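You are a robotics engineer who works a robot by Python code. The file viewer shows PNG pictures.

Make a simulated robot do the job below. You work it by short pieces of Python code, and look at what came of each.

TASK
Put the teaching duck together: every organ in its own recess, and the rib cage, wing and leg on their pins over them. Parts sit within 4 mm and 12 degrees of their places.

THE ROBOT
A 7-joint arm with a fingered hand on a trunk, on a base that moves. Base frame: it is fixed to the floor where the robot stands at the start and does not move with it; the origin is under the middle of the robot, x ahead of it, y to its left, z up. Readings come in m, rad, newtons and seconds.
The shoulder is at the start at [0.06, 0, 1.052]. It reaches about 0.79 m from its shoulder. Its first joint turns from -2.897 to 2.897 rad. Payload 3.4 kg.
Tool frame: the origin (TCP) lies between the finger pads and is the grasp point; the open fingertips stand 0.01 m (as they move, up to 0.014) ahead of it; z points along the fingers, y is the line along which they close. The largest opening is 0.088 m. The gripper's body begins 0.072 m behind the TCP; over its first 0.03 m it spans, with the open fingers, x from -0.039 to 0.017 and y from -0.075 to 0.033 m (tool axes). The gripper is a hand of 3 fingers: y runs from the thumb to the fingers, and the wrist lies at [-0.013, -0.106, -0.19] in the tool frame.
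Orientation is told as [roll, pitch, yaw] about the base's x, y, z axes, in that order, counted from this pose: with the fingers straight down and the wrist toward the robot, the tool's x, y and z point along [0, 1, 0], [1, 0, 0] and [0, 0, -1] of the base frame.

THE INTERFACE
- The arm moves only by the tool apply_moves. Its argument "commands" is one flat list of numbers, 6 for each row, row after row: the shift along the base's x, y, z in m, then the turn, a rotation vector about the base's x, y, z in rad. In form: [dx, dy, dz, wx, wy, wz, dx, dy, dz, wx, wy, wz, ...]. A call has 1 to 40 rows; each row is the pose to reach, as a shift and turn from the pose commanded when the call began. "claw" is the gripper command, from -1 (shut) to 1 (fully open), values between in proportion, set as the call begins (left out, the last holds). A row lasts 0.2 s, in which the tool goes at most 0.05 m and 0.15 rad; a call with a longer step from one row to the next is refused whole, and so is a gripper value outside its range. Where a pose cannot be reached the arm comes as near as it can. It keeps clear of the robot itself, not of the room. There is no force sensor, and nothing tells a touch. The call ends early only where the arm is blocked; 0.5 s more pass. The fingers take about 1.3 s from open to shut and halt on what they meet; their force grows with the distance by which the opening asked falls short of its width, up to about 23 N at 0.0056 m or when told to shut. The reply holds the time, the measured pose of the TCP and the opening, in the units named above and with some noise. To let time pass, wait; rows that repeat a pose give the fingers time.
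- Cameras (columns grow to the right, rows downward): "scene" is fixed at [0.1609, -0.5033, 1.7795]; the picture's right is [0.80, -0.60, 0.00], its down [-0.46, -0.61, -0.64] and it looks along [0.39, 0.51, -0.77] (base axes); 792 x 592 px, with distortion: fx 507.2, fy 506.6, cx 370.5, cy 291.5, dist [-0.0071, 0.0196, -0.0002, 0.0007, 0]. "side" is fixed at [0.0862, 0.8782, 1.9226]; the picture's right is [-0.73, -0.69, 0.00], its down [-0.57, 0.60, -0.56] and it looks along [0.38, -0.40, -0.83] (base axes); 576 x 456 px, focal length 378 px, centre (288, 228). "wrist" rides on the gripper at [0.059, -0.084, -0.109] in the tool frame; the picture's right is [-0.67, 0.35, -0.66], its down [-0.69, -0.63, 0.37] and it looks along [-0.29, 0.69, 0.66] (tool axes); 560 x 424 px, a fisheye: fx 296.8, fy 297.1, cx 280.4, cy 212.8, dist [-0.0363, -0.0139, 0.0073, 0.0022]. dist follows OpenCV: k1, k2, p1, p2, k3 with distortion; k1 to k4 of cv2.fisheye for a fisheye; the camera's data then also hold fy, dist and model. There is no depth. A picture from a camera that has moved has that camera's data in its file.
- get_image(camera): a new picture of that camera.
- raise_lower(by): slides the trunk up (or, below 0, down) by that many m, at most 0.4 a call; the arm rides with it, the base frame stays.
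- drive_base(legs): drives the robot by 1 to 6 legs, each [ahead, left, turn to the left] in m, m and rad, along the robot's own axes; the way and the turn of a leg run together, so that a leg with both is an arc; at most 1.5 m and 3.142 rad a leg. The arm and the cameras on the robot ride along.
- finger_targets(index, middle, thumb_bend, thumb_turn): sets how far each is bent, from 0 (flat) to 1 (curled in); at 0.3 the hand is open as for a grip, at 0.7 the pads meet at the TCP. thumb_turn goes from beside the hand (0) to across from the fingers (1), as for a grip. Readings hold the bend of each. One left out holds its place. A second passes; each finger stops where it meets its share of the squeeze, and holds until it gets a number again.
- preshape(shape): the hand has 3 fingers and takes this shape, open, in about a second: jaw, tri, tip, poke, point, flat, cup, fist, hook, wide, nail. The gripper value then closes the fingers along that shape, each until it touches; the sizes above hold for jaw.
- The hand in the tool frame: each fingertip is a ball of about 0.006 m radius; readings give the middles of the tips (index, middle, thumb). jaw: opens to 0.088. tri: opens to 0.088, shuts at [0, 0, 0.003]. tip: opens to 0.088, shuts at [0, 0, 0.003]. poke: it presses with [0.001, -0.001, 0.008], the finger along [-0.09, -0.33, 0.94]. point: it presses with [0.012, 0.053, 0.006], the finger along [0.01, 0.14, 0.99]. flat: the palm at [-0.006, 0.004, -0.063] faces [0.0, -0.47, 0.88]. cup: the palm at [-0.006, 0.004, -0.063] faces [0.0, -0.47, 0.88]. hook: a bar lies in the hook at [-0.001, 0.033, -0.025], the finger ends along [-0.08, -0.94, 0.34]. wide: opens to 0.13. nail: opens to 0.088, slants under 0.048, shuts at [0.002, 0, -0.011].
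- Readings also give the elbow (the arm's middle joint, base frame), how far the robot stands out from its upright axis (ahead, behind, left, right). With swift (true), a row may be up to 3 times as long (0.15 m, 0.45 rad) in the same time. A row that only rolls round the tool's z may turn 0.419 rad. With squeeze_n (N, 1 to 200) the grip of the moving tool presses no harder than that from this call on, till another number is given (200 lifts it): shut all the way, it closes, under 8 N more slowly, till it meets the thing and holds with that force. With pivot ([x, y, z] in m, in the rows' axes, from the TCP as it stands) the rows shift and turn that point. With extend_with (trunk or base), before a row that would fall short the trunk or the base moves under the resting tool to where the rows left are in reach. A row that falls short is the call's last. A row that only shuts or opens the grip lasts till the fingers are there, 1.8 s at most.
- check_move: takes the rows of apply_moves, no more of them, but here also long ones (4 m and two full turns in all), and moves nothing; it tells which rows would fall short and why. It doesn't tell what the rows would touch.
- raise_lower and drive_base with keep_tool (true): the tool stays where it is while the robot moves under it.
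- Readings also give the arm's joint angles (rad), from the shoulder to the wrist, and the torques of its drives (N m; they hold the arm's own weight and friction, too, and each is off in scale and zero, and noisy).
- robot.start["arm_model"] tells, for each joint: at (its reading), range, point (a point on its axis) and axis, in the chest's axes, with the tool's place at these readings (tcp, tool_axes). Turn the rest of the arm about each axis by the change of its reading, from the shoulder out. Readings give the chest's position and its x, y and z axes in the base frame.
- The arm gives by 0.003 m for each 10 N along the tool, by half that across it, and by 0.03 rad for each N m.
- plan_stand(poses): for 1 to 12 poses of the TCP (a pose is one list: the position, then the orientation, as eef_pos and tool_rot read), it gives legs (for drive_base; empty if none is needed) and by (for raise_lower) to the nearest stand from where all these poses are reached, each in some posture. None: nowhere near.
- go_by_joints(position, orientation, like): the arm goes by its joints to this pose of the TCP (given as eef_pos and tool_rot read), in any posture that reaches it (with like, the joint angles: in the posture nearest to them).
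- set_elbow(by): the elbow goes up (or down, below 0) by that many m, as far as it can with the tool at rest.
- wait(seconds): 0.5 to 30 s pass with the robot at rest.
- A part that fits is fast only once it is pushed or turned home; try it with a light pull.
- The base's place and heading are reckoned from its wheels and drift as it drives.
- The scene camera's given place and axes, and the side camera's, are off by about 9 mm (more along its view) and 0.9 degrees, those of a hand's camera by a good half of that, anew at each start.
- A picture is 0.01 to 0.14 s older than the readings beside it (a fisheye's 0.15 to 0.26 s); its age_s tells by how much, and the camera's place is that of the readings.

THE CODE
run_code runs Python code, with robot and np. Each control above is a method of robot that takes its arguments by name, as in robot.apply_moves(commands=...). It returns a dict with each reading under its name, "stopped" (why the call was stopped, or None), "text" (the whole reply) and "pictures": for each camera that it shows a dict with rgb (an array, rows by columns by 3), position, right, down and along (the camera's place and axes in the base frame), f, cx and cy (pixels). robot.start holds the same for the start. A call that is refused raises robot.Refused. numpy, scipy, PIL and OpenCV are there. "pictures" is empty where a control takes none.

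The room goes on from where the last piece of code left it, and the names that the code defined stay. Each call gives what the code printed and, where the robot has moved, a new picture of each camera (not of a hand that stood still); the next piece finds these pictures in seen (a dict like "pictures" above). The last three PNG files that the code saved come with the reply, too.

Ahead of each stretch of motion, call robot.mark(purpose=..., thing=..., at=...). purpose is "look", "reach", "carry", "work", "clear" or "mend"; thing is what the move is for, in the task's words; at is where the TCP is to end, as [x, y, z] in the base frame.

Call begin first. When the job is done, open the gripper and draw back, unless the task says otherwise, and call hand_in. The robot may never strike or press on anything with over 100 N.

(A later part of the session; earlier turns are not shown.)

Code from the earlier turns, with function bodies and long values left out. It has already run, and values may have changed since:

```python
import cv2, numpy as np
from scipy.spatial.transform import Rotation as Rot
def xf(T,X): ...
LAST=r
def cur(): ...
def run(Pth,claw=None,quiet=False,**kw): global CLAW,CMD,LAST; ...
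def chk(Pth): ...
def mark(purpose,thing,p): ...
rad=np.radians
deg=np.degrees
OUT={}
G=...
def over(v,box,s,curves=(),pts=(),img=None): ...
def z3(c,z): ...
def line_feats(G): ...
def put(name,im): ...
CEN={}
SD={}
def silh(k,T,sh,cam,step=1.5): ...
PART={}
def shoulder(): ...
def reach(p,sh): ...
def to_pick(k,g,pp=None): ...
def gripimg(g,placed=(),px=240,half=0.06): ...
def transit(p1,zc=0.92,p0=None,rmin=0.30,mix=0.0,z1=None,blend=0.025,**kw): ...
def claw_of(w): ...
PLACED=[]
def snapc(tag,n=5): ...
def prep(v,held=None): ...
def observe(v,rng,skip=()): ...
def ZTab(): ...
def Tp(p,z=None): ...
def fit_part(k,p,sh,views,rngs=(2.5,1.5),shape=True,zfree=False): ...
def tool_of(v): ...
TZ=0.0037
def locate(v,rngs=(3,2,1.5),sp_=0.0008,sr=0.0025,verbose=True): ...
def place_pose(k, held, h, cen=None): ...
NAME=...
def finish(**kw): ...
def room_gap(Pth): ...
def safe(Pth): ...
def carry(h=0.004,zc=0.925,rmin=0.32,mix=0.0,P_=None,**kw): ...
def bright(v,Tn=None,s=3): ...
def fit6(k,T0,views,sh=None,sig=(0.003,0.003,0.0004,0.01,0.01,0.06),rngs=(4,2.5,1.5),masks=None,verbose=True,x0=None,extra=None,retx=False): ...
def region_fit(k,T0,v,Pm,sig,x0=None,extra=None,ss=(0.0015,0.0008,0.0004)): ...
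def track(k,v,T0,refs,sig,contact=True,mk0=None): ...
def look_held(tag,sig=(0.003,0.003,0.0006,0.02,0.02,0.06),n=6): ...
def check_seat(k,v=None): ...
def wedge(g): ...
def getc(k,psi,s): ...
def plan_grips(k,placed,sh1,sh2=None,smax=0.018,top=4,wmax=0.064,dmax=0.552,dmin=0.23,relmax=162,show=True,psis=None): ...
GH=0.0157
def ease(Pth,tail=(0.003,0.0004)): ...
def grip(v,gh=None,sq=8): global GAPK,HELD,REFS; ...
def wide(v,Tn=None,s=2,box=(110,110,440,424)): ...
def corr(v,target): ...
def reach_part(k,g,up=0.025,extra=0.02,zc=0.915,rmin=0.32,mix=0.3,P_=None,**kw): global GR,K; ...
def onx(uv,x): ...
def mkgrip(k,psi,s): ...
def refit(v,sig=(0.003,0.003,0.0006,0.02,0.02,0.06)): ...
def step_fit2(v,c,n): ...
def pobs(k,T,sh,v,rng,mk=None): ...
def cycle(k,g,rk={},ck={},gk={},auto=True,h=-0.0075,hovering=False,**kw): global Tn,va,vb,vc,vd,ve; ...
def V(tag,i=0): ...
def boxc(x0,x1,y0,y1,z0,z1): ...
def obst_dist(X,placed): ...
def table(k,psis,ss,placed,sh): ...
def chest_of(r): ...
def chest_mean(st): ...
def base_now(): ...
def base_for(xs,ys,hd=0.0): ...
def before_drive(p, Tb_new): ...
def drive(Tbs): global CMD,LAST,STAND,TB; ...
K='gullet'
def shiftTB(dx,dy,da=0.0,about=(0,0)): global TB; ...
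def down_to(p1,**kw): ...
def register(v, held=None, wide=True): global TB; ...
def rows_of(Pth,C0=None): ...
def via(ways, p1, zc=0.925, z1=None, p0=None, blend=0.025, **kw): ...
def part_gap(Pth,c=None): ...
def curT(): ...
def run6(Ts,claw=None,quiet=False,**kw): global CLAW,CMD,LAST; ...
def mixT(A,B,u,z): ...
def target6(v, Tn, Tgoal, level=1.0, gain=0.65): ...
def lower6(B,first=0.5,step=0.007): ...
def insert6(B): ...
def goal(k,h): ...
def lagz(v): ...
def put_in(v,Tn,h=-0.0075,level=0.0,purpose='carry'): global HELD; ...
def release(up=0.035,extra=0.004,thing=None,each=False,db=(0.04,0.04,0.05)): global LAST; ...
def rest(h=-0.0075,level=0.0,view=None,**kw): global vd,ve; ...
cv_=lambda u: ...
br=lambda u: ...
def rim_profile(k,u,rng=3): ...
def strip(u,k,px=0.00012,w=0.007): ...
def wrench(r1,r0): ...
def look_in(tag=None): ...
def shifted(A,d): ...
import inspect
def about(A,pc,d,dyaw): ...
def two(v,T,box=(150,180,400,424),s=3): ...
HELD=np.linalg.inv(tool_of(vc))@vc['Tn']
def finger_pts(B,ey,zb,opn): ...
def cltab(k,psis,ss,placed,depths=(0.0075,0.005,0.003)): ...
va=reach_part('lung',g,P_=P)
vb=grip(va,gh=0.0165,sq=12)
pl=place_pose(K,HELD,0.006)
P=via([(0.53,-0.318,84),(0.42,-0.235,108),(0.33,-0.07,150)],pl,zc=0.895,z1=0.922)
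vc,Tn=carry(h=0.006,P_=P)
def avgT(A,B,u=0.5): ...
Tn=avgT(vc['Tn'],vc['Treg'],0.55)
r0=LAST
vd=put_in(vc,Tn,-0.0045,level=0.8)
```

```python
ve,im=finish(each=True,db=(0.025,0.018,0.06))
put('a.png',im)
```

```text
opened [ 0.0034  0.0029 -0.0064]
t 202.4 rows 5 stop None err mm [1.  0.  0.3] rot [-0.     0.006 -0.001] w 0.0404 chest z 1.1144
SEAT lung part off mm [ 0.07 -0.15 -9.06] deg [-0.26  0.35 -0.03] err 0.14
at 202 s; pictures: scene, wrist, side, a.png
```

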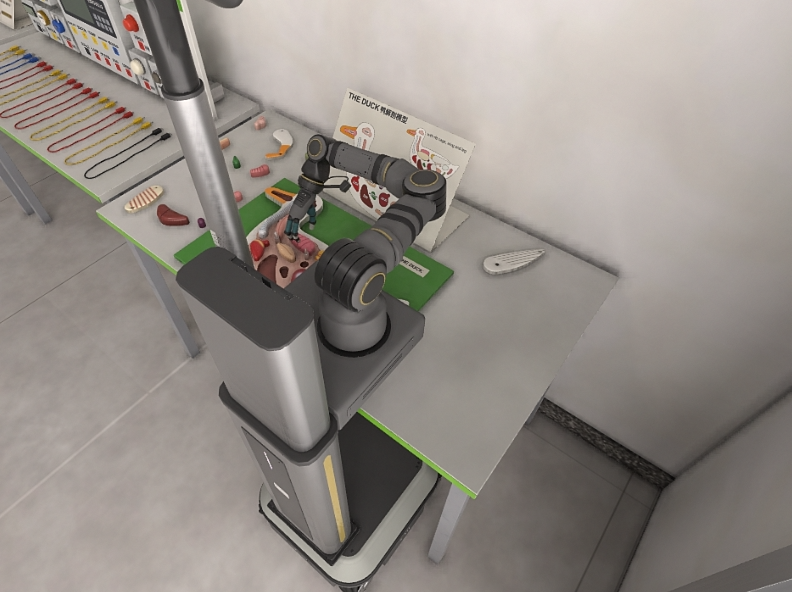

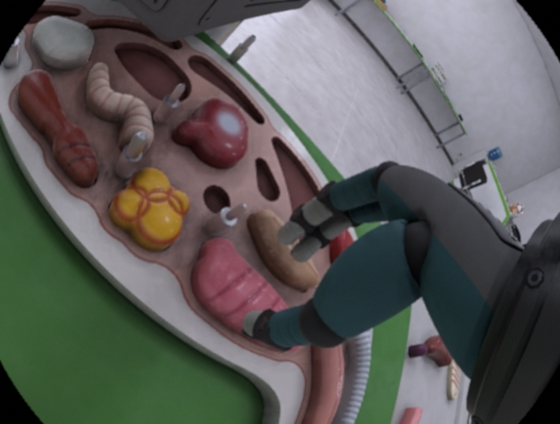

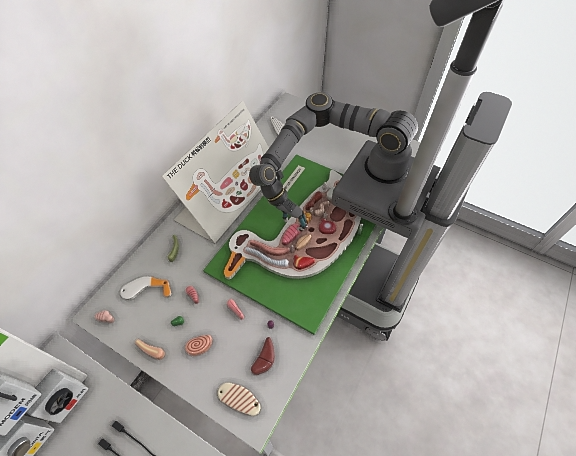

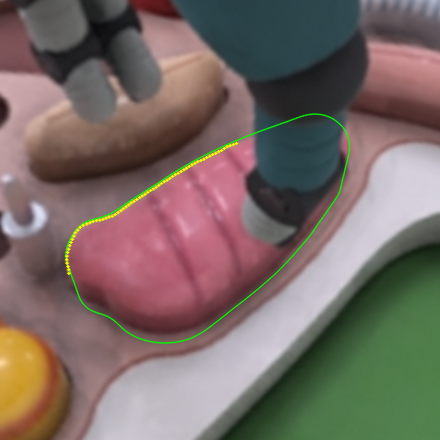

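```python
REM=['tongue','spleen','gall','liver','gut','duodenum','cloaca','caecum','brain']
print({k:CEN[k].round(3).tolist() for k in REM})
import time; t0=time.time()
for sh in [(-0.12,0.15),(-0.12,0.25),(-0.05,0.2),(-0.05,0.28),(0.0,0.28),(0.08,0.29)]:
    s=np.array([*sh,1.112]); o=[]
    for k in REM:
        sel=plan_grips(k,PLACED+[j for j in REM if j!=k and (j,k) not in (('liver','gall'),('liver','spleen'))],s,top=1,show=False)
        o.append('%s %s'%(k,'%.1f(%d,%.1f)'%(sel[0]['cost'],deg(sel[0]['psi']),sel[0]['cl'].min()*1000) if sel else '-'))
    print(sh,' | '.join(o),round(time.time()-t0))
```

```text
{'tongue': [0.365, 0.233], 'spleen': [0.209, -0.005], 'gall': [0.159, 0.018], 'liver': [0.138, 0.054], 'gut': [0.16, -0.115], 'duodenum': [0.106, -0.068], 'cloaca': [0.201, -0.233], 'caecum': [0.137, -0.164], 'brain': [0.395, 0.152]}
(-0.12, 0.15) tongue 2.6(0,20.3) | spleen 8.6(-95,0.7) | gall 19.1(-130,4.0) | liver 9.0(135,0.3) | gut 2.7(5,2.5) | duodenum - | cloaca 7.8(-25,8.0) | caecum - | brain - 14
(-0.12, 0.25) tongue 2.6(0,20.3) | spleen 8.7(-95,0.7) | gall 8.8(170,6.2) | liver 17.9(-40,1.3) | gut 2.3(0,1.6) | duodenum 56.1(155,-5.0) | cloaca 7.7(-25,8.0) | caecum - | brain - 18
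(-0.05, 0.2) tongue 2.6(0,20.3) | spleen 8.8(-95,0.7) | gall 8.7(115,2.1) | liver 28.0(119,-2.9) | gut 2.3(0,1.6) | duodenum 29.1(170,4.2) | cloaca 7.7(-25,8.0) | caecum 12.2(35,-0.8) | brain - 22
(-0.05, 0.28) tongue 2.6(0,20.3) | spleen 14.5(105,-1.5) | gall 6.2(155,9.7) | liver 69.9(105,-0.2) | gut 2.3(0,1.6) | duodenum 7.1(-175,3.9) | cloaca 7.7(-25,8.0) | caecum 12.3(35,-0.8) | brain - 29
(0.0, 0.28) tongue 2.6(0,20.3) | spleen 15.1(100,-1.5) | gall 5.5(-35,6.9) | liver 26.8(150,0.5) | gut 2.3(0,1.6) | duodenum 6.0(-175,3.9) | cloaca 7.7(-25,8.0) | caecum 10.5(40,-0.9) | brain - 36
(0.08, 0.29) tongue 4.4(-155,7.7) | spleen - | gall 4.7(-25,3.5) | liver 9.8(140,2.3) | gut 2.3(0,1.6) | duodenum 5.8(-175,3.9) | cloaca 7.7(-25,8.0) | caecum 11.1(40,-0.9) | brain 7.4(115,8.6) 42
at 202 s; pictures: none, as the robot has not moved
```

```python
c=OUT['spleen']-CEN['spleen']; rr=np.linalg.norm(c,axis=1); an=np.arctan2(c[:,1],c[:,0]); print('spleen r',rr.min(),rr.max(),deg(an[rr.argmax()]),deg(an[rr.argmin()]),PART['spleen'])
ims=[]
for sh in [(-0.12,0.18),(-0.09,0.18)]:
    s=np.array([*sh,1.112]); print(sh); row=[]
    for k,pl_ in (('spleen',PLACED),('gall',PLACED+['spleen']),('liver',PLACED+['spleen','gall'])):
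        sel=plan_grips(k,pl_,s,top=3); row+=[gripimg(g,pl_,200,0.055) for g in sel]+[np.zeros((200,200,3),np.uint8)]*(3-len(sel))
    ims.append(np.hstack(row))
put('a.png',np.vstack(ims))
```

```text
spleen r 0.01103200062546001 0.011185426230999206 153.9326876808302 84.97995900381608 {'p': array([0.1559, 0.3491, 0.9045]), 'sh': array([0.0013, 0.0177, 0.0076, 0.0084])}
(-0.12, 0.18)
  spleen cost 8.6 psi -95 s 1 w 17.4 fx -0.04 tq 0.0 stab -145 dev [ 22. -31.   3.] clear [12.2  0.8  0.7] reach [0.317 0.344] rel [-94. -82.]
  spleen cost 11.9 psi -60 s 1 w 17.5 fx -0.03 tq -0.1 stab -157 dev [ 23. -31.   3.] clear [ 0.  11.  -0.5] reach [0.261 0.293] rel [-54. -40.]
  spleen cost 13.8 psi -30 s 1 w 17.6 fx -0.02 tq 0.2 stab -164 dev [ 22. -31.   4.] clear [ 0.1 -0.8 10. ] reach [0.239 0.281] rel [-11.   2.]
  gall cost 16.6 psi -180 s 1 w 24.4 fx -0.09 tq 13.2 stab -103 dev [-23. -27.  21.] clear [27.  36.6  3.9] reach [0.514 0.422] rel [ -26. -159.]
  gall cost 18.5 psi -130 s 1 w 35.0 fx -0.04 tq 1.2 stab -274 dev [ 34. -41.   3.] clear [ 4.  16.2  6. ] reach [0.532 0.354] rel [  34. -118.]
  gall cost 23.2 psi -160 s 3 w 29.3 fx -0.10 tq 14.2 stab -123 dev [  5. -48.  22.] clear [17.9 30.1 -0.3] reach [0.51  0.401] rel [  -2. -143.]
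  liver cost 13.5 psi 130 s -11 w 43.3 fx -0.13 tq 3.0 stab -21 dev [ -1. -16.   2.] clear [19.7  5.9 -1.4] reach [0.456 0.397] rel [141. 159.]
  liver cost 25.9 psi 125 s 5 w 44.9 fx 0.00 tq -12.8 stab -22 dev [ 19.   3. -11.] clear [31.9 18.3 -4.1] reach [0.441 0.39 ] rel [138. 157.]
  liver cost 48.6 psi 125 s 19 w 43.0 fx 0.29 tq -22.4 stab -26 dev [ 35.  19. -13.] clear [46.9 32.  -1.5] reach [0.435 0.388] rel [140. 160.]
(-0.09, 0.18)
  spleen cost 8.6 psi -95 s 1 w 17.4 fx -0.04 tq 0.0 stab -145 dev [ 22. -31.   3.] clear [12.2  0.8  0.7] reach [0.3   0.316] rel [-99. -80.]
  spleen cost 12.5 psi -60 s 1 w 17.5 fx -0.03 tq -0.1 stab -157 dev [ 23. -31.   3.] clear [ 0.  11.  -0.5] reach [0.243 0.266] rel [-59. -37.]
  spleen cost 14.0 psi 105 s 1 w 17.4 fx -0.00 tq 0.1 stab -146 dev [ 22. -30.   5.] clear [-0.3 -1.5 10.6] reach [0.389 0.449] rel [135. 145.]
  gall cost 12.9 psi 175 s 1 w 23.2 fx 0.00 tq 12.2 stab -91 dev [-22. -22.  22.] clear [28.2 37.6  5.9] reach [0.494 0.399] rel [ -34. -161.]
  gall cost 18.4 psi -130 s 1 w 35.0 fx -0.04 tq 1.2 stab -274 dev [ 34. -41.   3.] clear [ 4.  16.2  6. ] reach [0.505 0.325] rel [  32. -117.]
  gall cost 23.2 psi -160 s 3 w 29.3 fx -0.10 tq 14.2 stab -123 dev [  5. -48.  22.] clear [17.9 30.1 -0.3] reach [0.485 0.373] rel [  -4. -141.]
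  liver cost 13.6 psi 130 s -11 w 43.3 fx -0.13 tq 3.0 stab -21 dev [ -1. -16.   2.] clear [19.7  5.9 -1.4] reach [0.434 0.372] rel [138. 161.]
  liver cost 26.1 psi 125 s 5 w 44.9 fx 0.00 tq -12.8 stab -22 dev [ 19.   3. -11.] clear [31.9 18.3 -4.1] reach [0.419 0.365] rel [136. 160.]
  liver cost 49.2 psi 120 s 19 w 45.2 fx 0.18 tq -27.4 stab -17 dev [ 37.  20. -20.] clear [44.1 28.3 -0.7] reach [0.407 0.362] rel [134. 159.]
at 202 s; pictures: a.png
```

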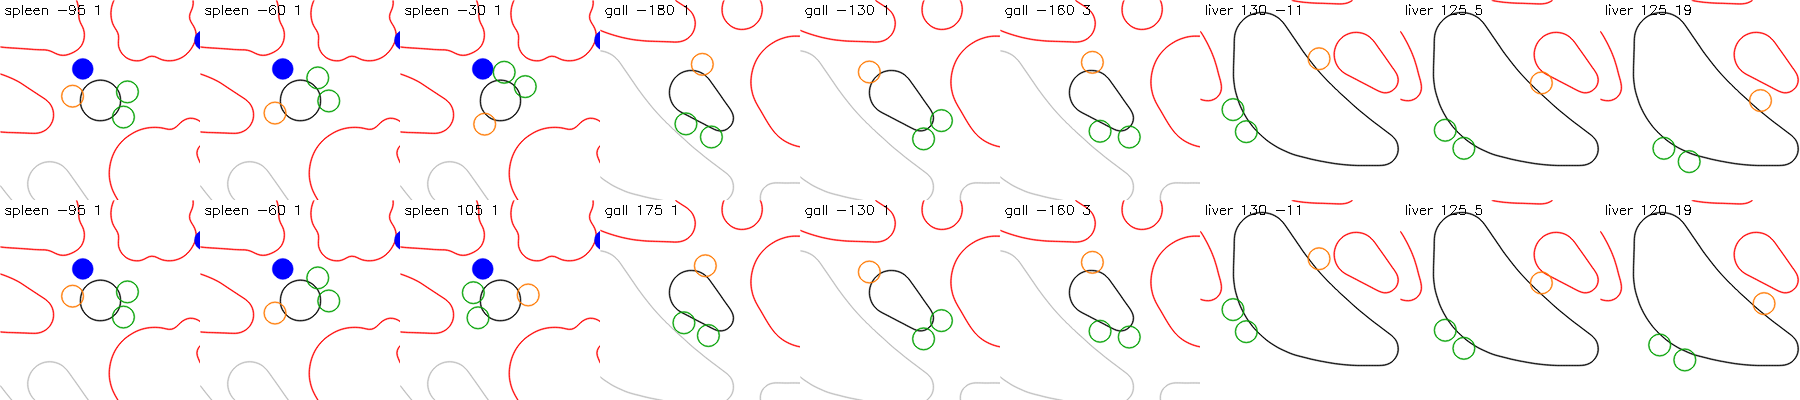

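```python
print([j['range'] for j in robot.start['arm_model']['joints']] if 'joints' in robot.start['arm_model'] else robot.start['arm_model'])
def pose_at(r,az,rel,z=0.86):
    sh=shoulder(); yw=az+rel; ey=np.array([np.cos(yw),np.sin(yw)]); ex=np.array([-ey[1],ey[0]]); return np.r_[sh[:2]+r*np.array([np.cos(az),np.sin(az)])+0.106*ey+0.013*ex,z,yw]
d0,rel0,az0=reach(cur(),shoulder()); print(d0,deg(rel0),deg(az0))
for r in (0.34,0.42,0.5):
    for rels in (np.arange(140,260,5),np.arange(120,-260,-10)):
        P=[pose_at(r,az0,rad(a),0.88) for a in rels]; t=chk(np.array(P)); print(r,rels[0],t[:230].replace('\n',' '))
```

```text
{'at': [1.20026, -0.14207, 0.02531, 1.73765, 0.61436, 1.3165, -1.26536], 'range': [[-2.86234, 2.86234], [-1.46608, 2.05949], [-2.56563, 2.56563], [0.03491, 2.56563], [-2.86234, 2.86234], [-2.00713, 2.00713], [-3.00197, 3.00197]], 'point': [[0.0607, -0.0002, -0.1532], [0.0608, -0.0002, 0.0003], [0.0568, 0.0101, 0.0776], [0.0607, 0.0028, 0.2629], [0.0994, -0.0896, 0.2946], [0.1807, -0.2845, 0.2893], [0.2228, -0.2845, 0.2334]], 'axis': [[-0.0007, 0.0002, -1.0], [0.9322, 0.362, -0.0006], [-0.0506, 0.1318, 0.99], [0.9228, 0.3852, -0.0042], [0.385, -0.9226, -0.0252], [0.7619, 0.3023, 0.5728], [0.6009, 0.0, -0.7993]], 'slides': [False, False, False, False, False, False, False], 'tcp': [0.2864, -0.2718, 0.0994], 'tool_axes': [[-0.0014, 1.0, -0.001], [1.0, 0.0014, -0.0011], [-0.0011, -0.001, -1.0]]}
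0.4411036400534925 128.73647094846885 49.12000880319333
0.34 140 would fall short: row 3, 4, 5, 6, 7, 8, 9, 10, 11, 12, 13, 14, 15, 16, 17, 18, 19, 20, 21, 22, 23, 24 (row 3: the arm would meet the robot's body; short by 0.006 m and 0.052 rad; another posture of the arm reaches the last pose; w
0.34 120 would fall short: row 32, 33, 34, 35, 36, 37, 38 (row 32: the arm would meet the robot's body; short by 0.018 m and 0.175 rad; another posture of the arm reaches the last pose; with extend_with the robot looks for a place from whi
0.42 140 would fall short: row 17, 18, 19, 20, 21, 22, 23, 24 (row 17: joint 6, 7 at its end (1 is at the shoulder); short by 0.005 m and 0.035 rad; another posture of the arm reaches the last pose; with extend_with the robot looks for a p
0.42 120 would fall short: row 35, 36, 37, 38 (row 35: joint 6, 7 at its end (1 is at the shoulder); short by 0.004 m and 0.035 rad; another posture of the arm reaches the last pose; with extend_with the robot looks for a place from which 
0.5 140 would fall short: row 15, 16, 17, 18, 19, 20, 21, 22, 23, 24 (row 15: joint 6, 7 at its end (1 is at the shoulder); short by 0.009 m and 0.087 rad; another posture of the arm reaches the last pose; with extend_with the robot looks
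0.5 120 would fall short: row 34, 35, 36, 37, 38 (row 34: joint 6, 7 at its end (1 is at the shoulder); short by 0.008 m and 0.07 rad; another posture of the arm reaches the last pose; with extend_with the robot looks for a place from whi
at 202 s; pictures: scene, wrist, side
```

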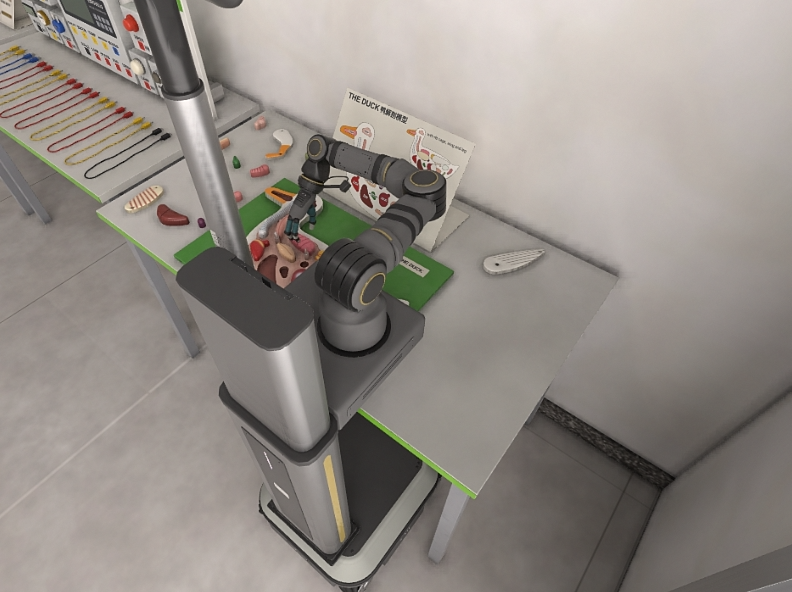

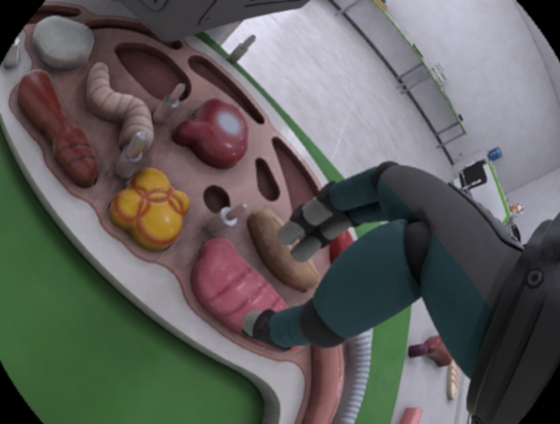

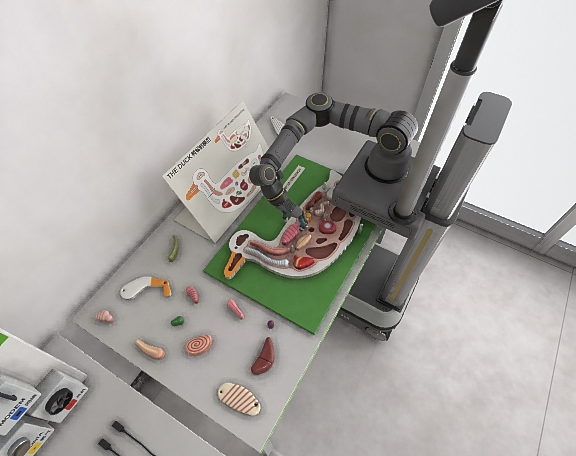

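```python
shA=np.array([-0.10,0.22,1.112])
cltab('spleen',[-105,-95,-85,75,85,95,105,115,125,140],[1],PLACED)
cltab('gall',[145,150,155,160],[-3,-1,1,3],PLACED+['spleen'],depths=(0.0075,))
cltab('liver',[130,135,140,145],[-17,-15,-13,-11],PLACED+['spleen','gall'],depths=(0.0075,0.004))
def loose_clear(k,g,extra=0.02,pp=None):
    pk=to_pick(k,g,pp); ey=np.array([np.cos(pk[3]),np.sin(pk[3])]); B=xf(Tp(PART[k]['p'] if pp is None else pp),z3(g['B'],0))[:,:2]; X,rr=finger_pts(B,ey,GH,extra/2+0.002); o={}
    for j in PART:
        if j==k or j in PLACED or j not in SD or np.linalg.norm(PART[j]['p'][:2]-pk[:2])>0.16: continue
        Q=xf(np.linalg.inv(Tp(PART[j]['p'])),np.c_[X.reshape(-1,3)[:,:2],np.zeros(X[...,0].size)])[:,:2]; s=SD[j](Q).reshape(X.shape[:2])+0.0013+0.008
        o[j]=round(float((np.hypot(np.maximum(s,0),np.maximum(X[...,2]-0.018,0))-0.008-rr).min()*1000),1)
    return o
for yw in (110,130,150,170,-70,-130):
    g=mkgrip('spleen',105,1); pp=np.r_[PART['spleen']['p'][:2],rad(yw-105)]; pk=to_pick('spleen',g,pp); pk[2]=0.82; print(yw,loose_clear('spleen',g,pp=pp),reach(pk,shA))
```

```text
spleen -105 1 w 17.4 fx -0.04 tq -0.4 dy 0.9 [ 9.4 -1.9  0.7] [10.4 -0.2  0.7] [11.3  1.3  0.7]
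spleen -95 1 w 17.4 fx -0.04 tq 0.0 dy 1.0 [11.9  0.8  1.4] [12.4  2.2  2.7] [12.9  3.5  3.7]
spleen -85 1 w 17.4 fx -0.02 tq 0.5 dy 1.0 [ 8.5  4.2 -0.7] [9.2 5.2 0.8] [9.8 6.  2.2]
spleen 75 1 w 17.4 fx -0.05 tq 0.3 dy 0.9 [-0.2 -5.4  3.1] [ 1.3 -5.4  4.3] [ 2.7 -5.4  5.5]
spleen 85 1 w 17.5 fx -0.04 tq -0.1 dy 1.0 [-1.6 -2.9  6.4] [ 0.1 -2.9  7.5] [ 1.6 -2.9  8.5]
spleen 95 1 w 17.4 fx 0.00 tq -0.3 dy 1.0 [-1.2 -0.2 10.1] [ 0.4 -0.2 11. ] [ 1.8 -0.2 11.6]
spleen 105 1 w 17.4 fx -0.00 tq 0.1 dy 1.1 [ 0.6 -0.6 10.6] [ 2.1  1.  11.5] [ 3.4  2.4 12.4]
spleen 115 1 w 17.4 fx -0.03 tq 0.4 dy 1.1 [ 3.6 -2.4  6.9] [ 4.8 -0.7  8. ] [6.  0.8 9. ]
spleen 125 1 w 17.5 fx -0.05 tq 0.2 dy 1.1 [ 7.2 -2.5  3.6] [ 8.3 -0.8  4.8] [9.3 0.8 5.9]
spleen 140 1 w 17.6 fx -0.03 tq -0.2 dy 1.1 [12.5  0.5  0.1] [12.9  2.   1.5] [13.1  3.3  2.9]
gall 145 -3 w 19.9 fx 0.10 tq 3.4 dy -0.0 [34.9 33.  11.5]
gall 145 -1 w 19.5 fx 0.26 tq 3.8 dy -0.8 [33.5 34.5  9.9]
gall 145 1 w 18.9 fx 0.37 tq 3.3 dy -1.4 [32.1 35.9  8.3]
gall 145 3 w 18.0 fx 0.43 tq 2.2 dy -1.7 [30.8 37.   6.9]
gall 150 -3 w 20.2 fx 0.05 tq 3.9 dy 0.7 [34.  34.  11.2]
gall 150 -1 w 19.9 fx 0.25 tq 4.7 dy 0.0 [32.6 35.4 11.6]
gall 150 1 w 19.2 fx 0.41 tq 5.1 dy -0.4 [31.2 36.7 10. ]
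gall 150 3 w 18.3 fx 0.48 tq 4.7 dy -0.6 [30.1 37.8  8.4]
gall 155 -3 w 20.6 fx 0.01 tq 4.7 dy 1.4 [33.1 34.9 11. ]
gall 155 -1 w 20.4 fx 0.21 tq 5.7 dy 0.9 [31.7 36.3 11.3]
gall 155 1 w 19.8 fx 0.39 tq 6.8 dy 0.7 [30.5 37.4 11.7]
gall 155 3 w 18.9 fx 0.51 tq 7.4 dy 0.6 [29.3 38.4 10.1]
gall 160 -3 w 21.1 fx -0.05 tq 5.6 dy 2.3 [32.2 35.8  9.1]
gall 160 -1 w 21.0 fx 0.16 tq 6.8 dy 2.0 [30.8 37.  11. ]
gall 160 1 w 20.5 fx 0.35 tq 8.4 dy 1.9 [29.7 38.1 11.5]
gall 160 3 w 19.6 fx 0.49 tq 9.9 dy 1.9 [28.5 37.8 11.9]
liver 130 -17 w 42.2 fx -0.22 tq 6.7 dy 4.0 [13.3 -0.5  3.1] [14.1  0.9  4.9]
liver 130 -15 w 42.6 fx -0.20 tq 5.7 dy 3.4 [15.3  1.4  1.7] [16.   2.6  3.6]
liver 130 -13 w 43.0 fx -0.18 tq 4.5 dy 2.7 [17.3  3.4  0.4] [17.9  4.5  2.5]
liver 130 -11 w 43.3 fx -0.13 tq 3.0 dy 2.2 [19.3  5.4 -0.7] [19.9  6.4  1.4]
liver 135 -17 w 43.1 fx -0.17 tq 11.2 dy 4.4 [16.5  2.4  5. ] [17.2  3.4  6.6]
liver 135 -15 w 43.4 fx -0.14 tq 9.6 dy 3.8 [18.5  4.4  3.5] [19.1  5.2  5.3]
liver 135 -13 w 43.6 fx -0.10 tq 7.9 dy 3.2 [20.5  6.5  2.1] [21.1  7.1  4. ]
liver 135 -11 w 43.8 fx -0.06 tq 6.3 dy 2.6 [22.5  8.6  0.8] [23.   9.1  2.8]
liver 140 -17 w 44.3 fx -0.09 tq 15.8 dy 4.9 [19.7  5.3  7.2] [20.   5.7  8.7]
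liver 140 -15 w 44.4 fx -0.05 tq 13.6 dy 4.3 [21.7  7.5  5.6] [22.1  7.7  7.2]
liver 140 -13 w 44.5 fx -0.02 tq 11.6 dy 3.7 [23.7  9.6  4. ] [24.1  9.8  5.7]
liver 140 -11 w 44.5 fx 0.01 tq 10.2 dy 3.0 [25.6 11.7  2.6] [26.1 11.8  4.3]
liver 145 -17 w 45.8 fx -0.01 tq 19.7 dy 5.5 [22.8  7.9  9.6] [22.9  8.1 10.9]
liver 145 -15 w 45.8 fx 0.04 tq 18.4 dy 4.8 [24.8 10.1  7.9] [24.9 10.3  9.2]
liver 145 -13 w 45.7 fx 0.06 tq 16.6 dy 4.1 [26.7 12.3  6.2] [26.9 12.4  7.6]
liver 145 -11 w 45.6 fx 0.07 tq 14.9 dy 3.5 [28.7 14.4  4.7] [28.9 14.6  6.1]
110 {'tongue': 85.3, 'liver': -0.8} (np.float64(0.32204025295487915), np.float64(1.812131335408763), np.float64(0.10773084178499943))
130 {'tongue': 75.7, 'liver': -2.1} (np.float64(0.3532847655675063), np.float64(2.1055830436717127), np.float64(0.16334498392091606))
150 {'tongue': 61.4, 'liver': 5.9} (np.float64(0.3786994229377294), np.float64(2.379646731518543), np.float64(0.23834714647295188))
170 {'tongue': 47.6, 'liver': 17.7} (np.float64(0.3965797459094489), np.float64(2.6419917258581407), np.float64(0.3250680025322201))
-70 {'tongue': 79.2, 'liver': -0.5} (np.float64(0.32327163926355534), np.float64(-2.0471481252166357), np.float64(0.825417648820605))
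-130 {'tongue': 51.7, 'liver': 30.8} (np.float64(0.3970803558224141), np.float64(-2.8752460308196484), np.float64(0.6063180032270202))
at 202 s; pictures: none, as the robot has not moved
```

```python
g=mkgrip('spleen',105,1); PART['spleen']['p']=np.r_[PART['spleen']['p'][:2],rad(60)]
pk=to_pick('spleen',g); pk[2]=0.925
sh=shoulder(); Tb=base_now(); print(sh,np.arctan2(Tb[1,0],Tb[0,0]))
TbA=base_for(-0.10,0.22); p0=before_drive(pk,TbA); print(p0,deg(p0[3]))
P=ease(transit(p0,zc=0.925,mix=0.7)); safe(P)
mark('reach',NAME['spleen'],pk); run(P,claw=claw_of(g['w']+0.02),squeeze_n=8)
r=drive([base_for(-0.10,sh[1]+0.0),TbA])
print(cur())
```

```text
[ 0.0747 -0.2874  1.1147] -0.0013342990702392861
[ 0.3311 -0.1609  0.925   2.8785] 164.92355029466708
t 205.2 rows 11 stop None err mm [1.  0.  0.1] rot [-0.003  0.002 -0.002] w 0.0369 q [0.782, 1.47, 1.536, 1.95, -0.85, 1.602, -1.73] chest z 1.1095
legs [[-0.175, 0.001, 0.001], [0.0, 0.507, 0.0]] stop None t 209.5 ride-along vs reading mm [-2.3 -0.6 -1.3] [0.481, 0.278, 0.271, 0.273]
shoulder [-0.0986  0.2265  1.1087]
[0.157  0.3537 0.925  2.876 ]
at 210 s; pictures: scene, wrist, side
```

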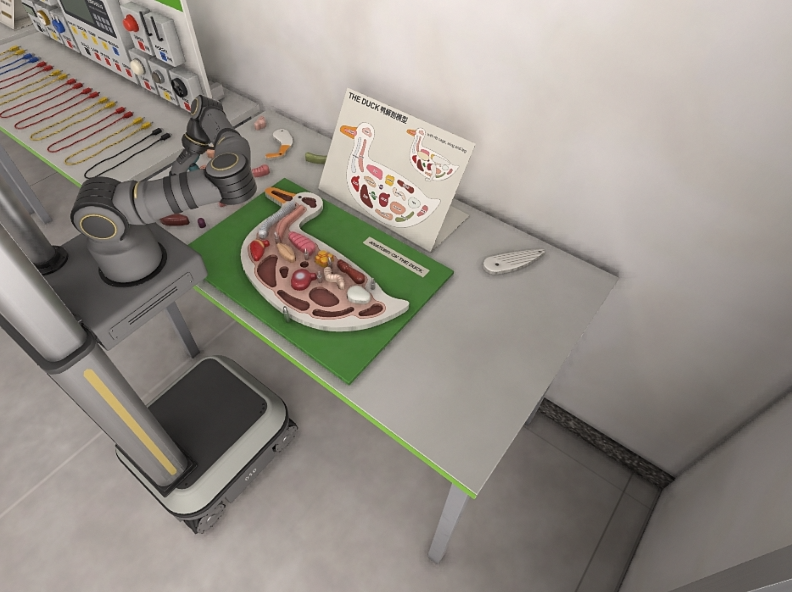

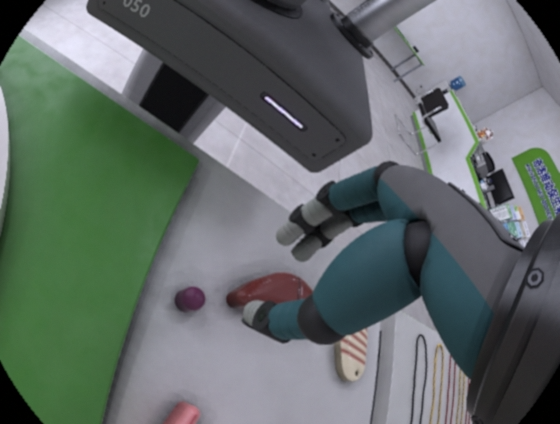

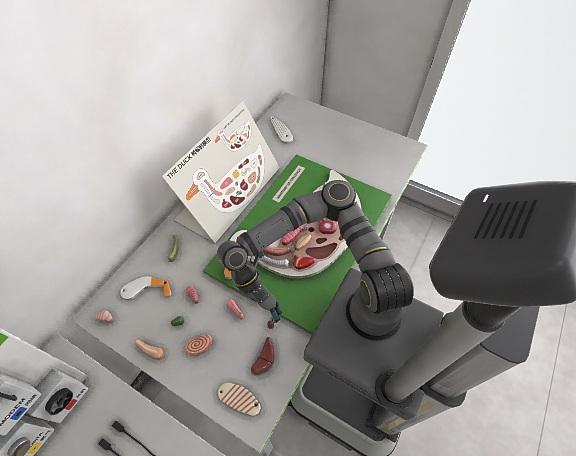

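```python
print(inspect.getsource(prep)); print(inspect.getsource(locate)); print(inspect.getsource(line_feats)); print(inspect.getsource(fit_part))
v=snapc('R3'); a,d=register(v)
lf=line_feats(G)
O=observe(v,1.5,v['skip'])
put('a.png',over(v,(0,0,560,424),2,[(silh(k,Tp(PART[k]['p']),PART[k]['sh'],v['cam'])[0],(0,255,0),True) for k in('spleen','liver','tongue')],pts=[(o[2],(255,255,0)) for o in O]))
```

```text
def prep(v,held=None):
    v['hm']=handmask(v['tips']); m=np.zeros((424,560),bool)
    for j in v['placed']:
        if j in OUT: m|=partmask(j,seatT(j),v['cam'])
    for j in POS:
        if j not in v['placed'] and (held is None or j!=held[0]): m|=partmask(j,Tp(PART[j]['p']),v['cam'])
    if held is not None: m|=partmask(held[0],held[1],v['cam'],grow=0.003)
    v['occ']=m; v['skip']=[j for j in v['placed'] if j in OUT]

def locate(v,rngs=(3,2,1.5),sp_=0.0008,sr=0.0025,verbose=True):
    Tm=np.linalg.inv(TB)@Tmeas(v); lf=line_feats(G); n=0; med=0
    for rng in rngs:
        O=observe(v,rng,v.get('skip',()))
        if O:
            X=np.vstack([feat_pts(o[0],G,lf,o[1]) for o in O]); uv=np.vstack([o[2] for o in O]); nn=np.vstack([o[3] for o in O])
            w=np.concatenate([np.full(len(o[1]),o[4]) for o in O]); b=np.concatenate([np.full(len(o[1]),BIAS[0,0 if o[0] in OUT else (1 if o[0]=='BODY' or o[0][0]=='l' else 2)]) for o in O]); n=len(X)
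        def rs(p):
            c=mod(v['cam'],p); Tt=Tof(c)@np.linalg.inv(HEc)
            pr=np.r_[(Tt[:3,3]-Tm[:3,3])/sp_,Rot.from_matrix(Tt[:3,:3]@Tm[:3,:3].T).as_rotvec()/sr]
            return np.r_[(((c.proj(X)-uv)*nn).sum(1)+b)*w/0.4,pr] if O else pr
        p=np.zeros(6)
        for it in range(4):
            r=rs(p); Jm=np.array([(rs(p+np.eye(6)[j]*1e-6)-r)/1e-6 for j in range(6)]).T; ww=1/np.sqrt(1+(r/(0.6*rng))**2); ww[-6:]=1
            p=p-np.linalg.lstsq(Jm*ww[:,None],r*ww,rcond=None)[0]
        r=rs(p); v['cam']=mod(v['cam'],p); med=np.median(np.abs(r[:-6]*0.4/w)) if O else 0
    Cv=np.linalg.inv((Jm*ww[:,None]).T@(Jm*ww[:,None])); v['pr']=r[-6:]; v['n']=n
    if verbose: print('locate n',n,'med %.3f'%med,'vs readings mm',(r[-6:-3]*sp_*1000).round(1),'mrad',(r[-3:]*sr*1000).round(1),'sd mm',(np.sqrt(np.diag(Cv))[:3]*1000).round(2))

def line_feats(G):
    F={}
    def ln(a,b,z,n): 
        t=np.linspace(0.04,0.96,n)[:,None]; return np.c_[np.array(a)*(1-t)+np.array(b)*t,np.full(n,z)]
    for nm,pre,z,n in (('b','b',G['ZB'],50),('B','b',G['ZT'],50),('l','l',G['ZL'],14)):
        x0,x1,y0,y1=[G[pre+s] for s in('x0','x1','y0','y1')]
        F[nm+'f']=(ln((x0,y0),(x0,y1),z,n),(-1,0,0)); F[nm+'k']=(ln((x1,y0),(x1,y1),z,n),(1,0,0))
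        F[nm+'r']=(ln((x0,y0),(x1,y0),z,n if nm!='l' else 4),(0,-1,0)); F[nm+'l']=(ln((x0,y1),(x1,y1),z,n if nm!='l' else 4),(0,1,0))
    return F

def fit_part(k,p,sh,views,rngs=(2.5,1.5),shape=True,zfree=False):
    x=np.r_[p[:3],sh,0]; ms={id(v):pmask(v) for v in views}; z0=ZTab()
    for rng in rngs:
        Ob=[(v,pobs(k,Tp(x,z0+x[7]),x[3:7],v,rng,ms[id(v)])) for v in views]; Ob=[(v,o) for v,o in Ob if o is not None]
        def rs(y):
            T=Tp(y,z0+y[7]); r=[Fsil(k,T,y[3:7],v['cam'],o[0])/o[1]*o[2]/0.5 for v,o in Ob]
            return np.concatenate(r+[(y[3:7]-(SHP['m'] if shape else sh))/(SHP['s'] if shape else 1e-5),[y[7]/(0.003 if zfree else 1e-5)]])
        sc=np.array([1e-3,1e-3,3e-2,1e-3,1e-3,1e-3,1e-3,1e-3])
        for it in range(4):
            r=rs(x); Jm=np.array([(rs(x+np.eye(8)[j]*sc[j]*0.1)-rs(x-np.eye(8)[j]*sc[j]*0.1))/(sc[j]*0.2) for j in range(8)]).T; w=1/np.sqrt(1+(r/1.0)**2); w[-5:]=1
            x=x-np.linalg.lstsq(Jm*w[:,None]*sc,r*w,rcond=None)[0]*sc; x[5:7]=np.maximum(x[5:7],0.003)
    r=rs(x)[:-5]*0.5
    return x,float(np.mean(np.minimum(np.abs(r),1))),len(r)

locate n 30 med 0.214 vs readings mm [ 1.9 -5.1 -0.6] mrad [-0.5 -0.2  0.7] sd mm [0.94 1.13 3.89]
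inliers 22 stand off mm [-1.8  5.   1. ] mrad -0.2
at 210 s; pictures: a.png
```

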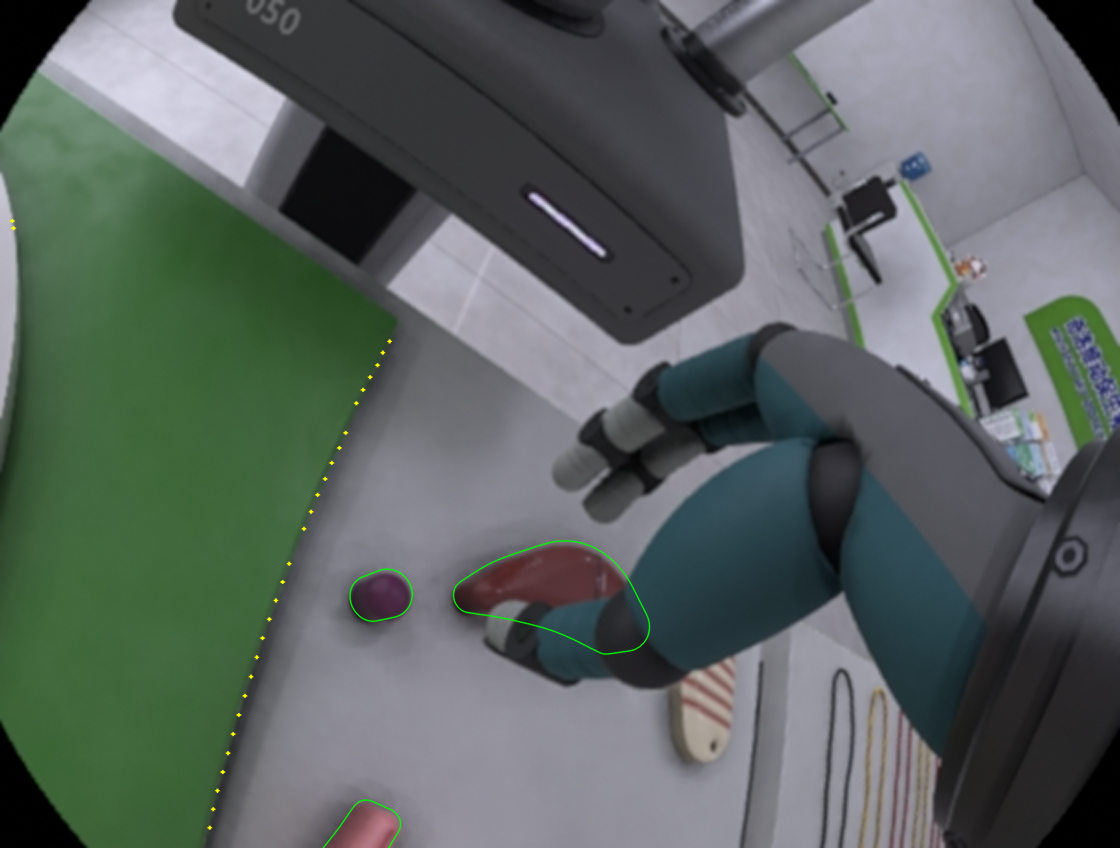

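```python
shiftTB(0.9*d[0],0.9*d[1]); print(cur())
pk=to_pick('spleen',g); pk[2]=ZTab()+GH+TZ+0.025
va=reach_part('spleen',g,P_=down_to(pk))
put('a.png',over(va,(110,110,440,424),2,[(silh(K,Tp(va['x']),va['x'][3:7],va['cam'])[0],(0,255,0),True)]))
```

```text
[0.1586 0.3492 0.925  2.876 ]
t 211.2 rows 7 stop None err mm [-0.   0.1 -1.2] rot [-0.001  0.002 -0.005] w 0.0368 q [0.757, 1.559, 1.347, 1.929, -0.995, 1.478, -1.803] chest z 1.1072
locate n 24 med 0.327 vs readings mm [-0.  -0.5 -0.2] mrad [-0.1 -0.1  0.3] sd mm [0.87 0.44 0.81]
seen spleen shift mm [ 3.  -0.2] deg 17.1 err 0.17 n 74 [ 1.6 18.4  8.1  8.4]
at 211 s; pictures: scene, wrist, side, a.png
```

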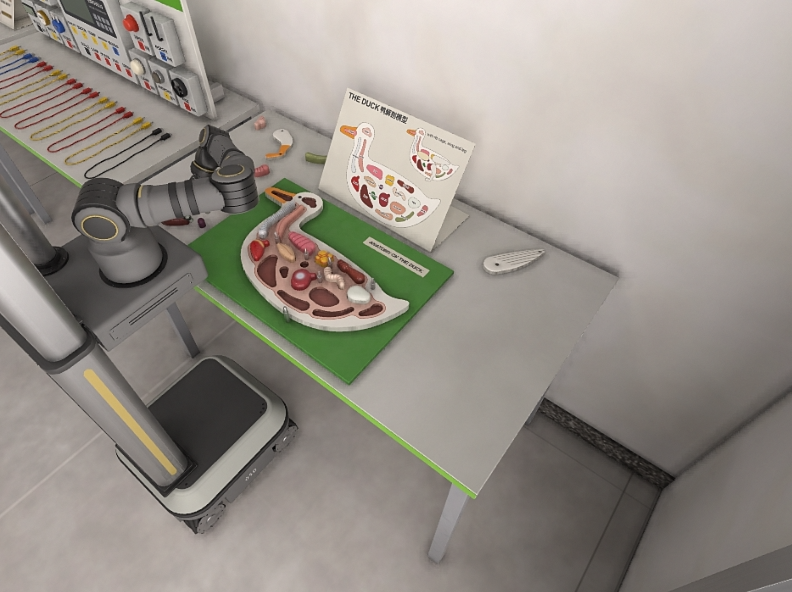

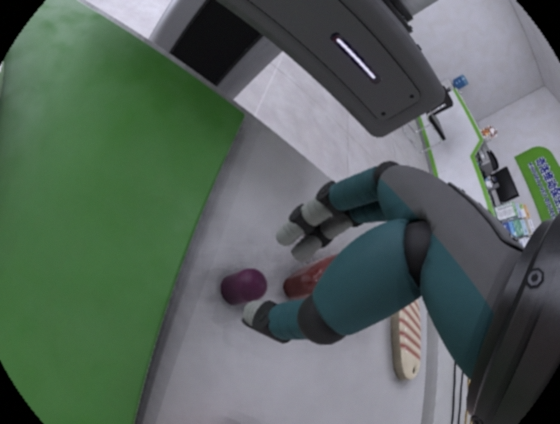

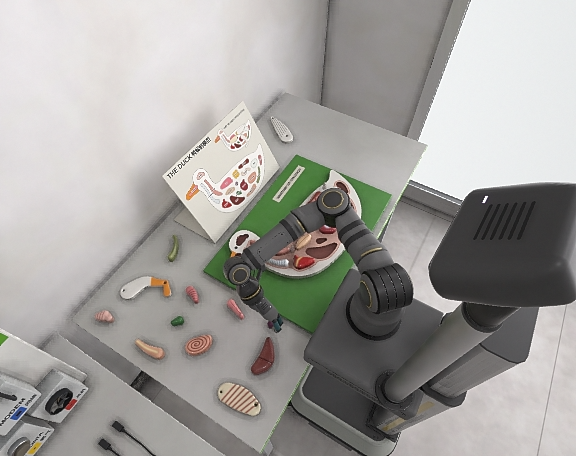

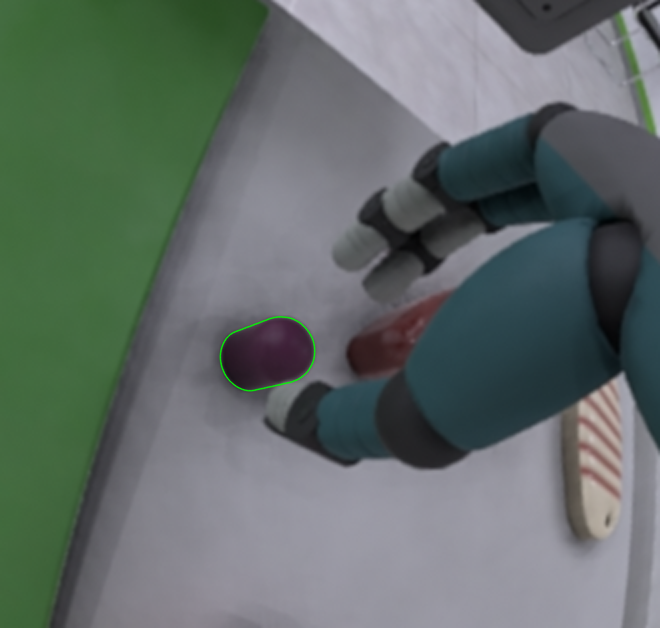

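```python
va['x'][2]=rad(60)
vb=grip(va,gh=0.016,sq=8); ims=[bright(vb,s=2.2)]
assert vb['e']<0.45 and LAST['width']>0.01
pl=place_pose(K,HELD,0.028); print(pl,deg(pl[3])); pl[3]=rad(105)
P=ease(transit(pl,zc=0.915,mix=0.6)); safe(P); mark('carry',NAME[K],place_pose(K,HELD,0)); r=run(P); print(r['fingertips'])
v=snapc('over spleen high'); a,d=register(v,HELD)
put('a.png',np.hstack(ims+[over(v,(165,170,365,370),2.2,[(z3(OUT[K],G['ZD']),(0,255,255),True),(silh(K,tool_of(v)@HELD,PART[K]['sh'],v['cam'])[0],(0,255,0),True)])]))
```

```text
t 214.0 rows 1 stop None err mm [-0.5  0.2 -1. ] rot [-0.001  0.001 -0.   ] w 0.0121 q [0.737, 1.587, 1.288, 1.897, -1.035, 1.445, -1.838] chest z 1.1072
[[0.0048, 0.0122, 0.0029], [-0.0107, 0.0133, 0.0031], [0.0003, -0.0132, 0.002]]
locate n 22 med 0.266 vs readings mm [ 0. -0. -0.] mrad [ 0.  -0.6  1.7] sd mm [0.87 0.43 0.8 ]
fit6 spleen d mm [-0.63  0.88 -0.01] deg [ 0.01  0.   -0.38] err 0.36 n 60 sd [0.17 0.16 0.19 0.22 0.22 3.37]
tips gap, height [-1.6  0.4 -2.3] [15.2 15.  16.1] share 0.77
[ 0.2071 -0.0051  0.8789  1.8446] 105.68997131904348
t 217.4 rows 16 stop None err mm [ 0.6 -2.1 -0.2] rot [0.001 0.004 0.001] w 0.0111 q [1.524, 1.508, 1.393, 1.428, -0.883, 1.658, -1.97] chest z 1.106
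[[0.0044, 0.0115, 0.0032], [-0.0089, 0.0118, 0.0041], [-0.0003, -0.0124, 0.0035]]
locate n 684 med 0.083 vs readings mm [0.4 1.2 1.1] mrad [ 1.1 -2.5  4.5] sd mm [0.07 0.07 0.07]
inliers 678 stand off mm [-0.7 -0.1 -1.1] mrad -5.0
at 217 s; pictures: scene, wrist, side, a.png
```

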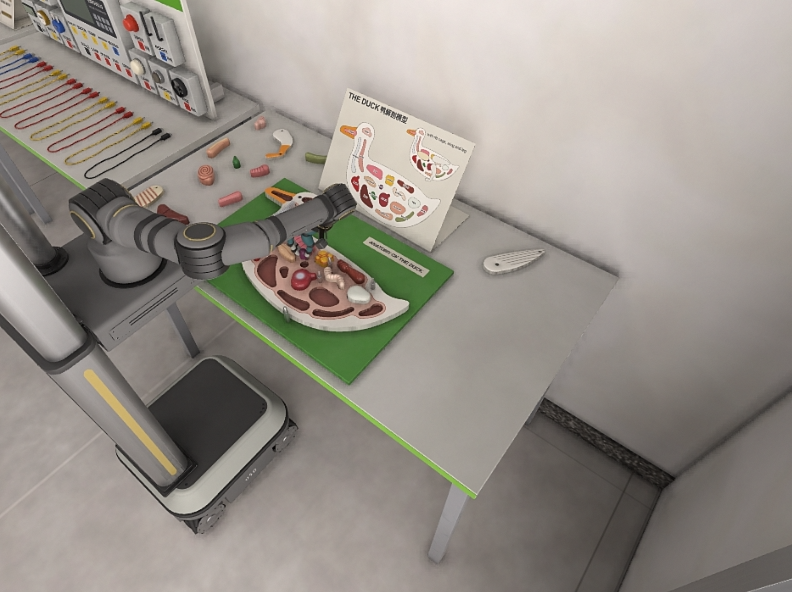

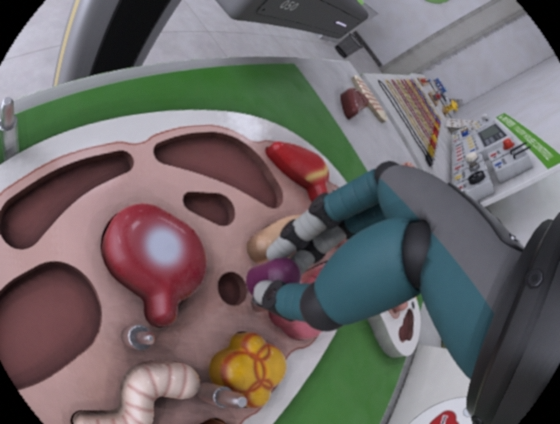

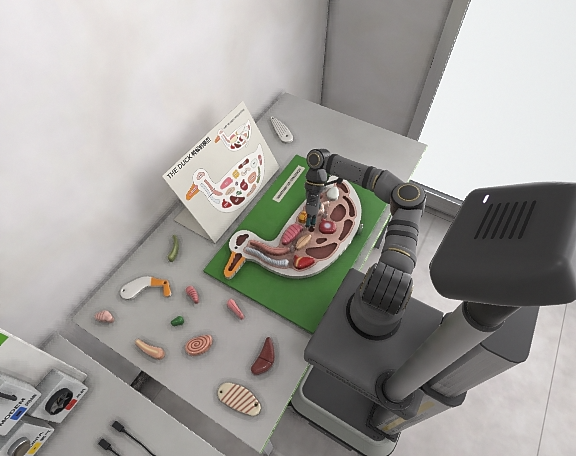

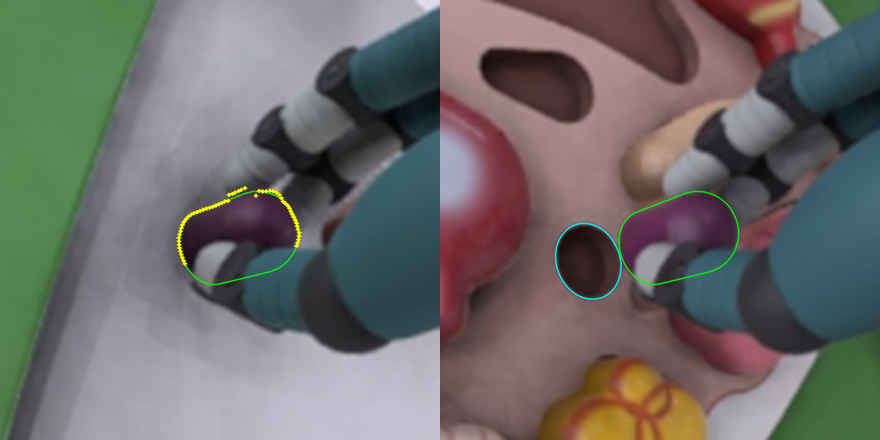

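```python
shiftTB(0.6*d[0],0.6*d[1],-0.004,about=a[:2])
def unyaw(T):
    T=T.copy(); T[:3,:3]=T[:3,:3]@Rot.from_euler('z',-np.arctan2(T[1,0],T[0,0])).as_matrix(); return T
SIGS=(0.002,0.002,0.0006,0.03,0.03,0.003)
vc,Tn=look_held('over spleen high',SIGS); Tn=unyaw(avgT(Tn,vc['Treg'],0.3)); HELD=np.linalg.inv(tool_of(vc))@Tn
B=target6(vc,Tn,goal(K,0.0035),level=0.0); print(((B[:3,3]-curT()[:3,3])*1000).round(1))
Tt=B@np.linalg.inv(curT())@tool_of(vc); Pp=xf(Tt,vc['tips'])
for dz in (0,0.0035,0.0065):
    X,rr=finger_pts(Pp[:,:2],Tt[:2,1],Pp[:,2].mean()-G['ZD']-dz,0); print(dz,((obst_dist(X,PLACED)-rr).min(1)*1000).round(1))
im0=bright(vc,s=2.2)
mark('carry',NAME[K],B[:3,3]); r0=LAST; run6(lower6(B)); print(wrench(LAST,r0))
vc,Tn=look_held('over spleen',SIGS)
put('a.png',np.hstack([im0,bright(vc,s=2.2)]))
```

```text
fit6 spleen d mm [ 0.15 -0.38  0.03] deg [-0.44 -0.33 -0.  ] err 0.22 n 59 sd [0.17 0.43 0.44 1.1  0.7  0.17]
locate n 684 med 0.084 vs readings mm [0.  1.1 1.1] mrad [ 1.2 -2.4  0.5] sd mm [0.06 0.07 0.07]
in hand moved mm [-0.1 -0.5 -0. ] deg [ 0.5 -0.2 -0. ] err 0.22 share 0.98 tips [-2.  -1.5 -3.6] [15.  14.  14.5]
part off mm [ 1.19 -1.44 29.01] deg [-0.27 -0.4  -0.38] worst 1.9
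 region: part off mm [ 1.38 -1.45 29.29] deg [-0.88 -1.48 -0.38]
[ -1.1   1.1 -25.6]
0 [ 8.8  2.8 14.8]
0.0035 [ 6.3  2.8 14.3]
0.0065 [ 4.4  1.7 13. ]
t 218.9 rows 5 stop None err mm [ 1.1 -1.5 -0.3] rot [0.002 0.    0.003] w 0.0116 chest z 1.1102
(array([ 0.6, -0.5, -0.8]), array([ 0.22, -0.41,  0.16,  0.36, -0.04, -0.04,  0.04]), array([ 3.29, -2.49, -2.09,  0.56,  0.57,  0.23]))
fit6 spleen d mm [-0.07 -0.63  0.25] deg [-1.45  1.72  0.  ] err 0.54 n 55 sd [0.18 0.44 0.44 1.37 0.79 0.17]
locate n 583 med 0.073 vs readings mm [-1.   1.  -0.4] mrad [ 0.3 -0.6  1.3] sd mm [0.06 0.06 0.06]
in hand moved mm [ 0.8 -0.8 -0.3] deg [0.9 2.  0. ] err 0.54 share 0.44 tips [-1.7 -0.9 -4.2] [14.7 15.7 13.9]
part off mm [-0.2  -0.75  1.68] deg [-1.95  0.96  0.09] worst 0.8
 region: part off mm [ 0.63 -0.11  1.73] deg [-1.81 -1.73  0.08]
at 219 s; pictures: scene, wrist, side, a.png
```

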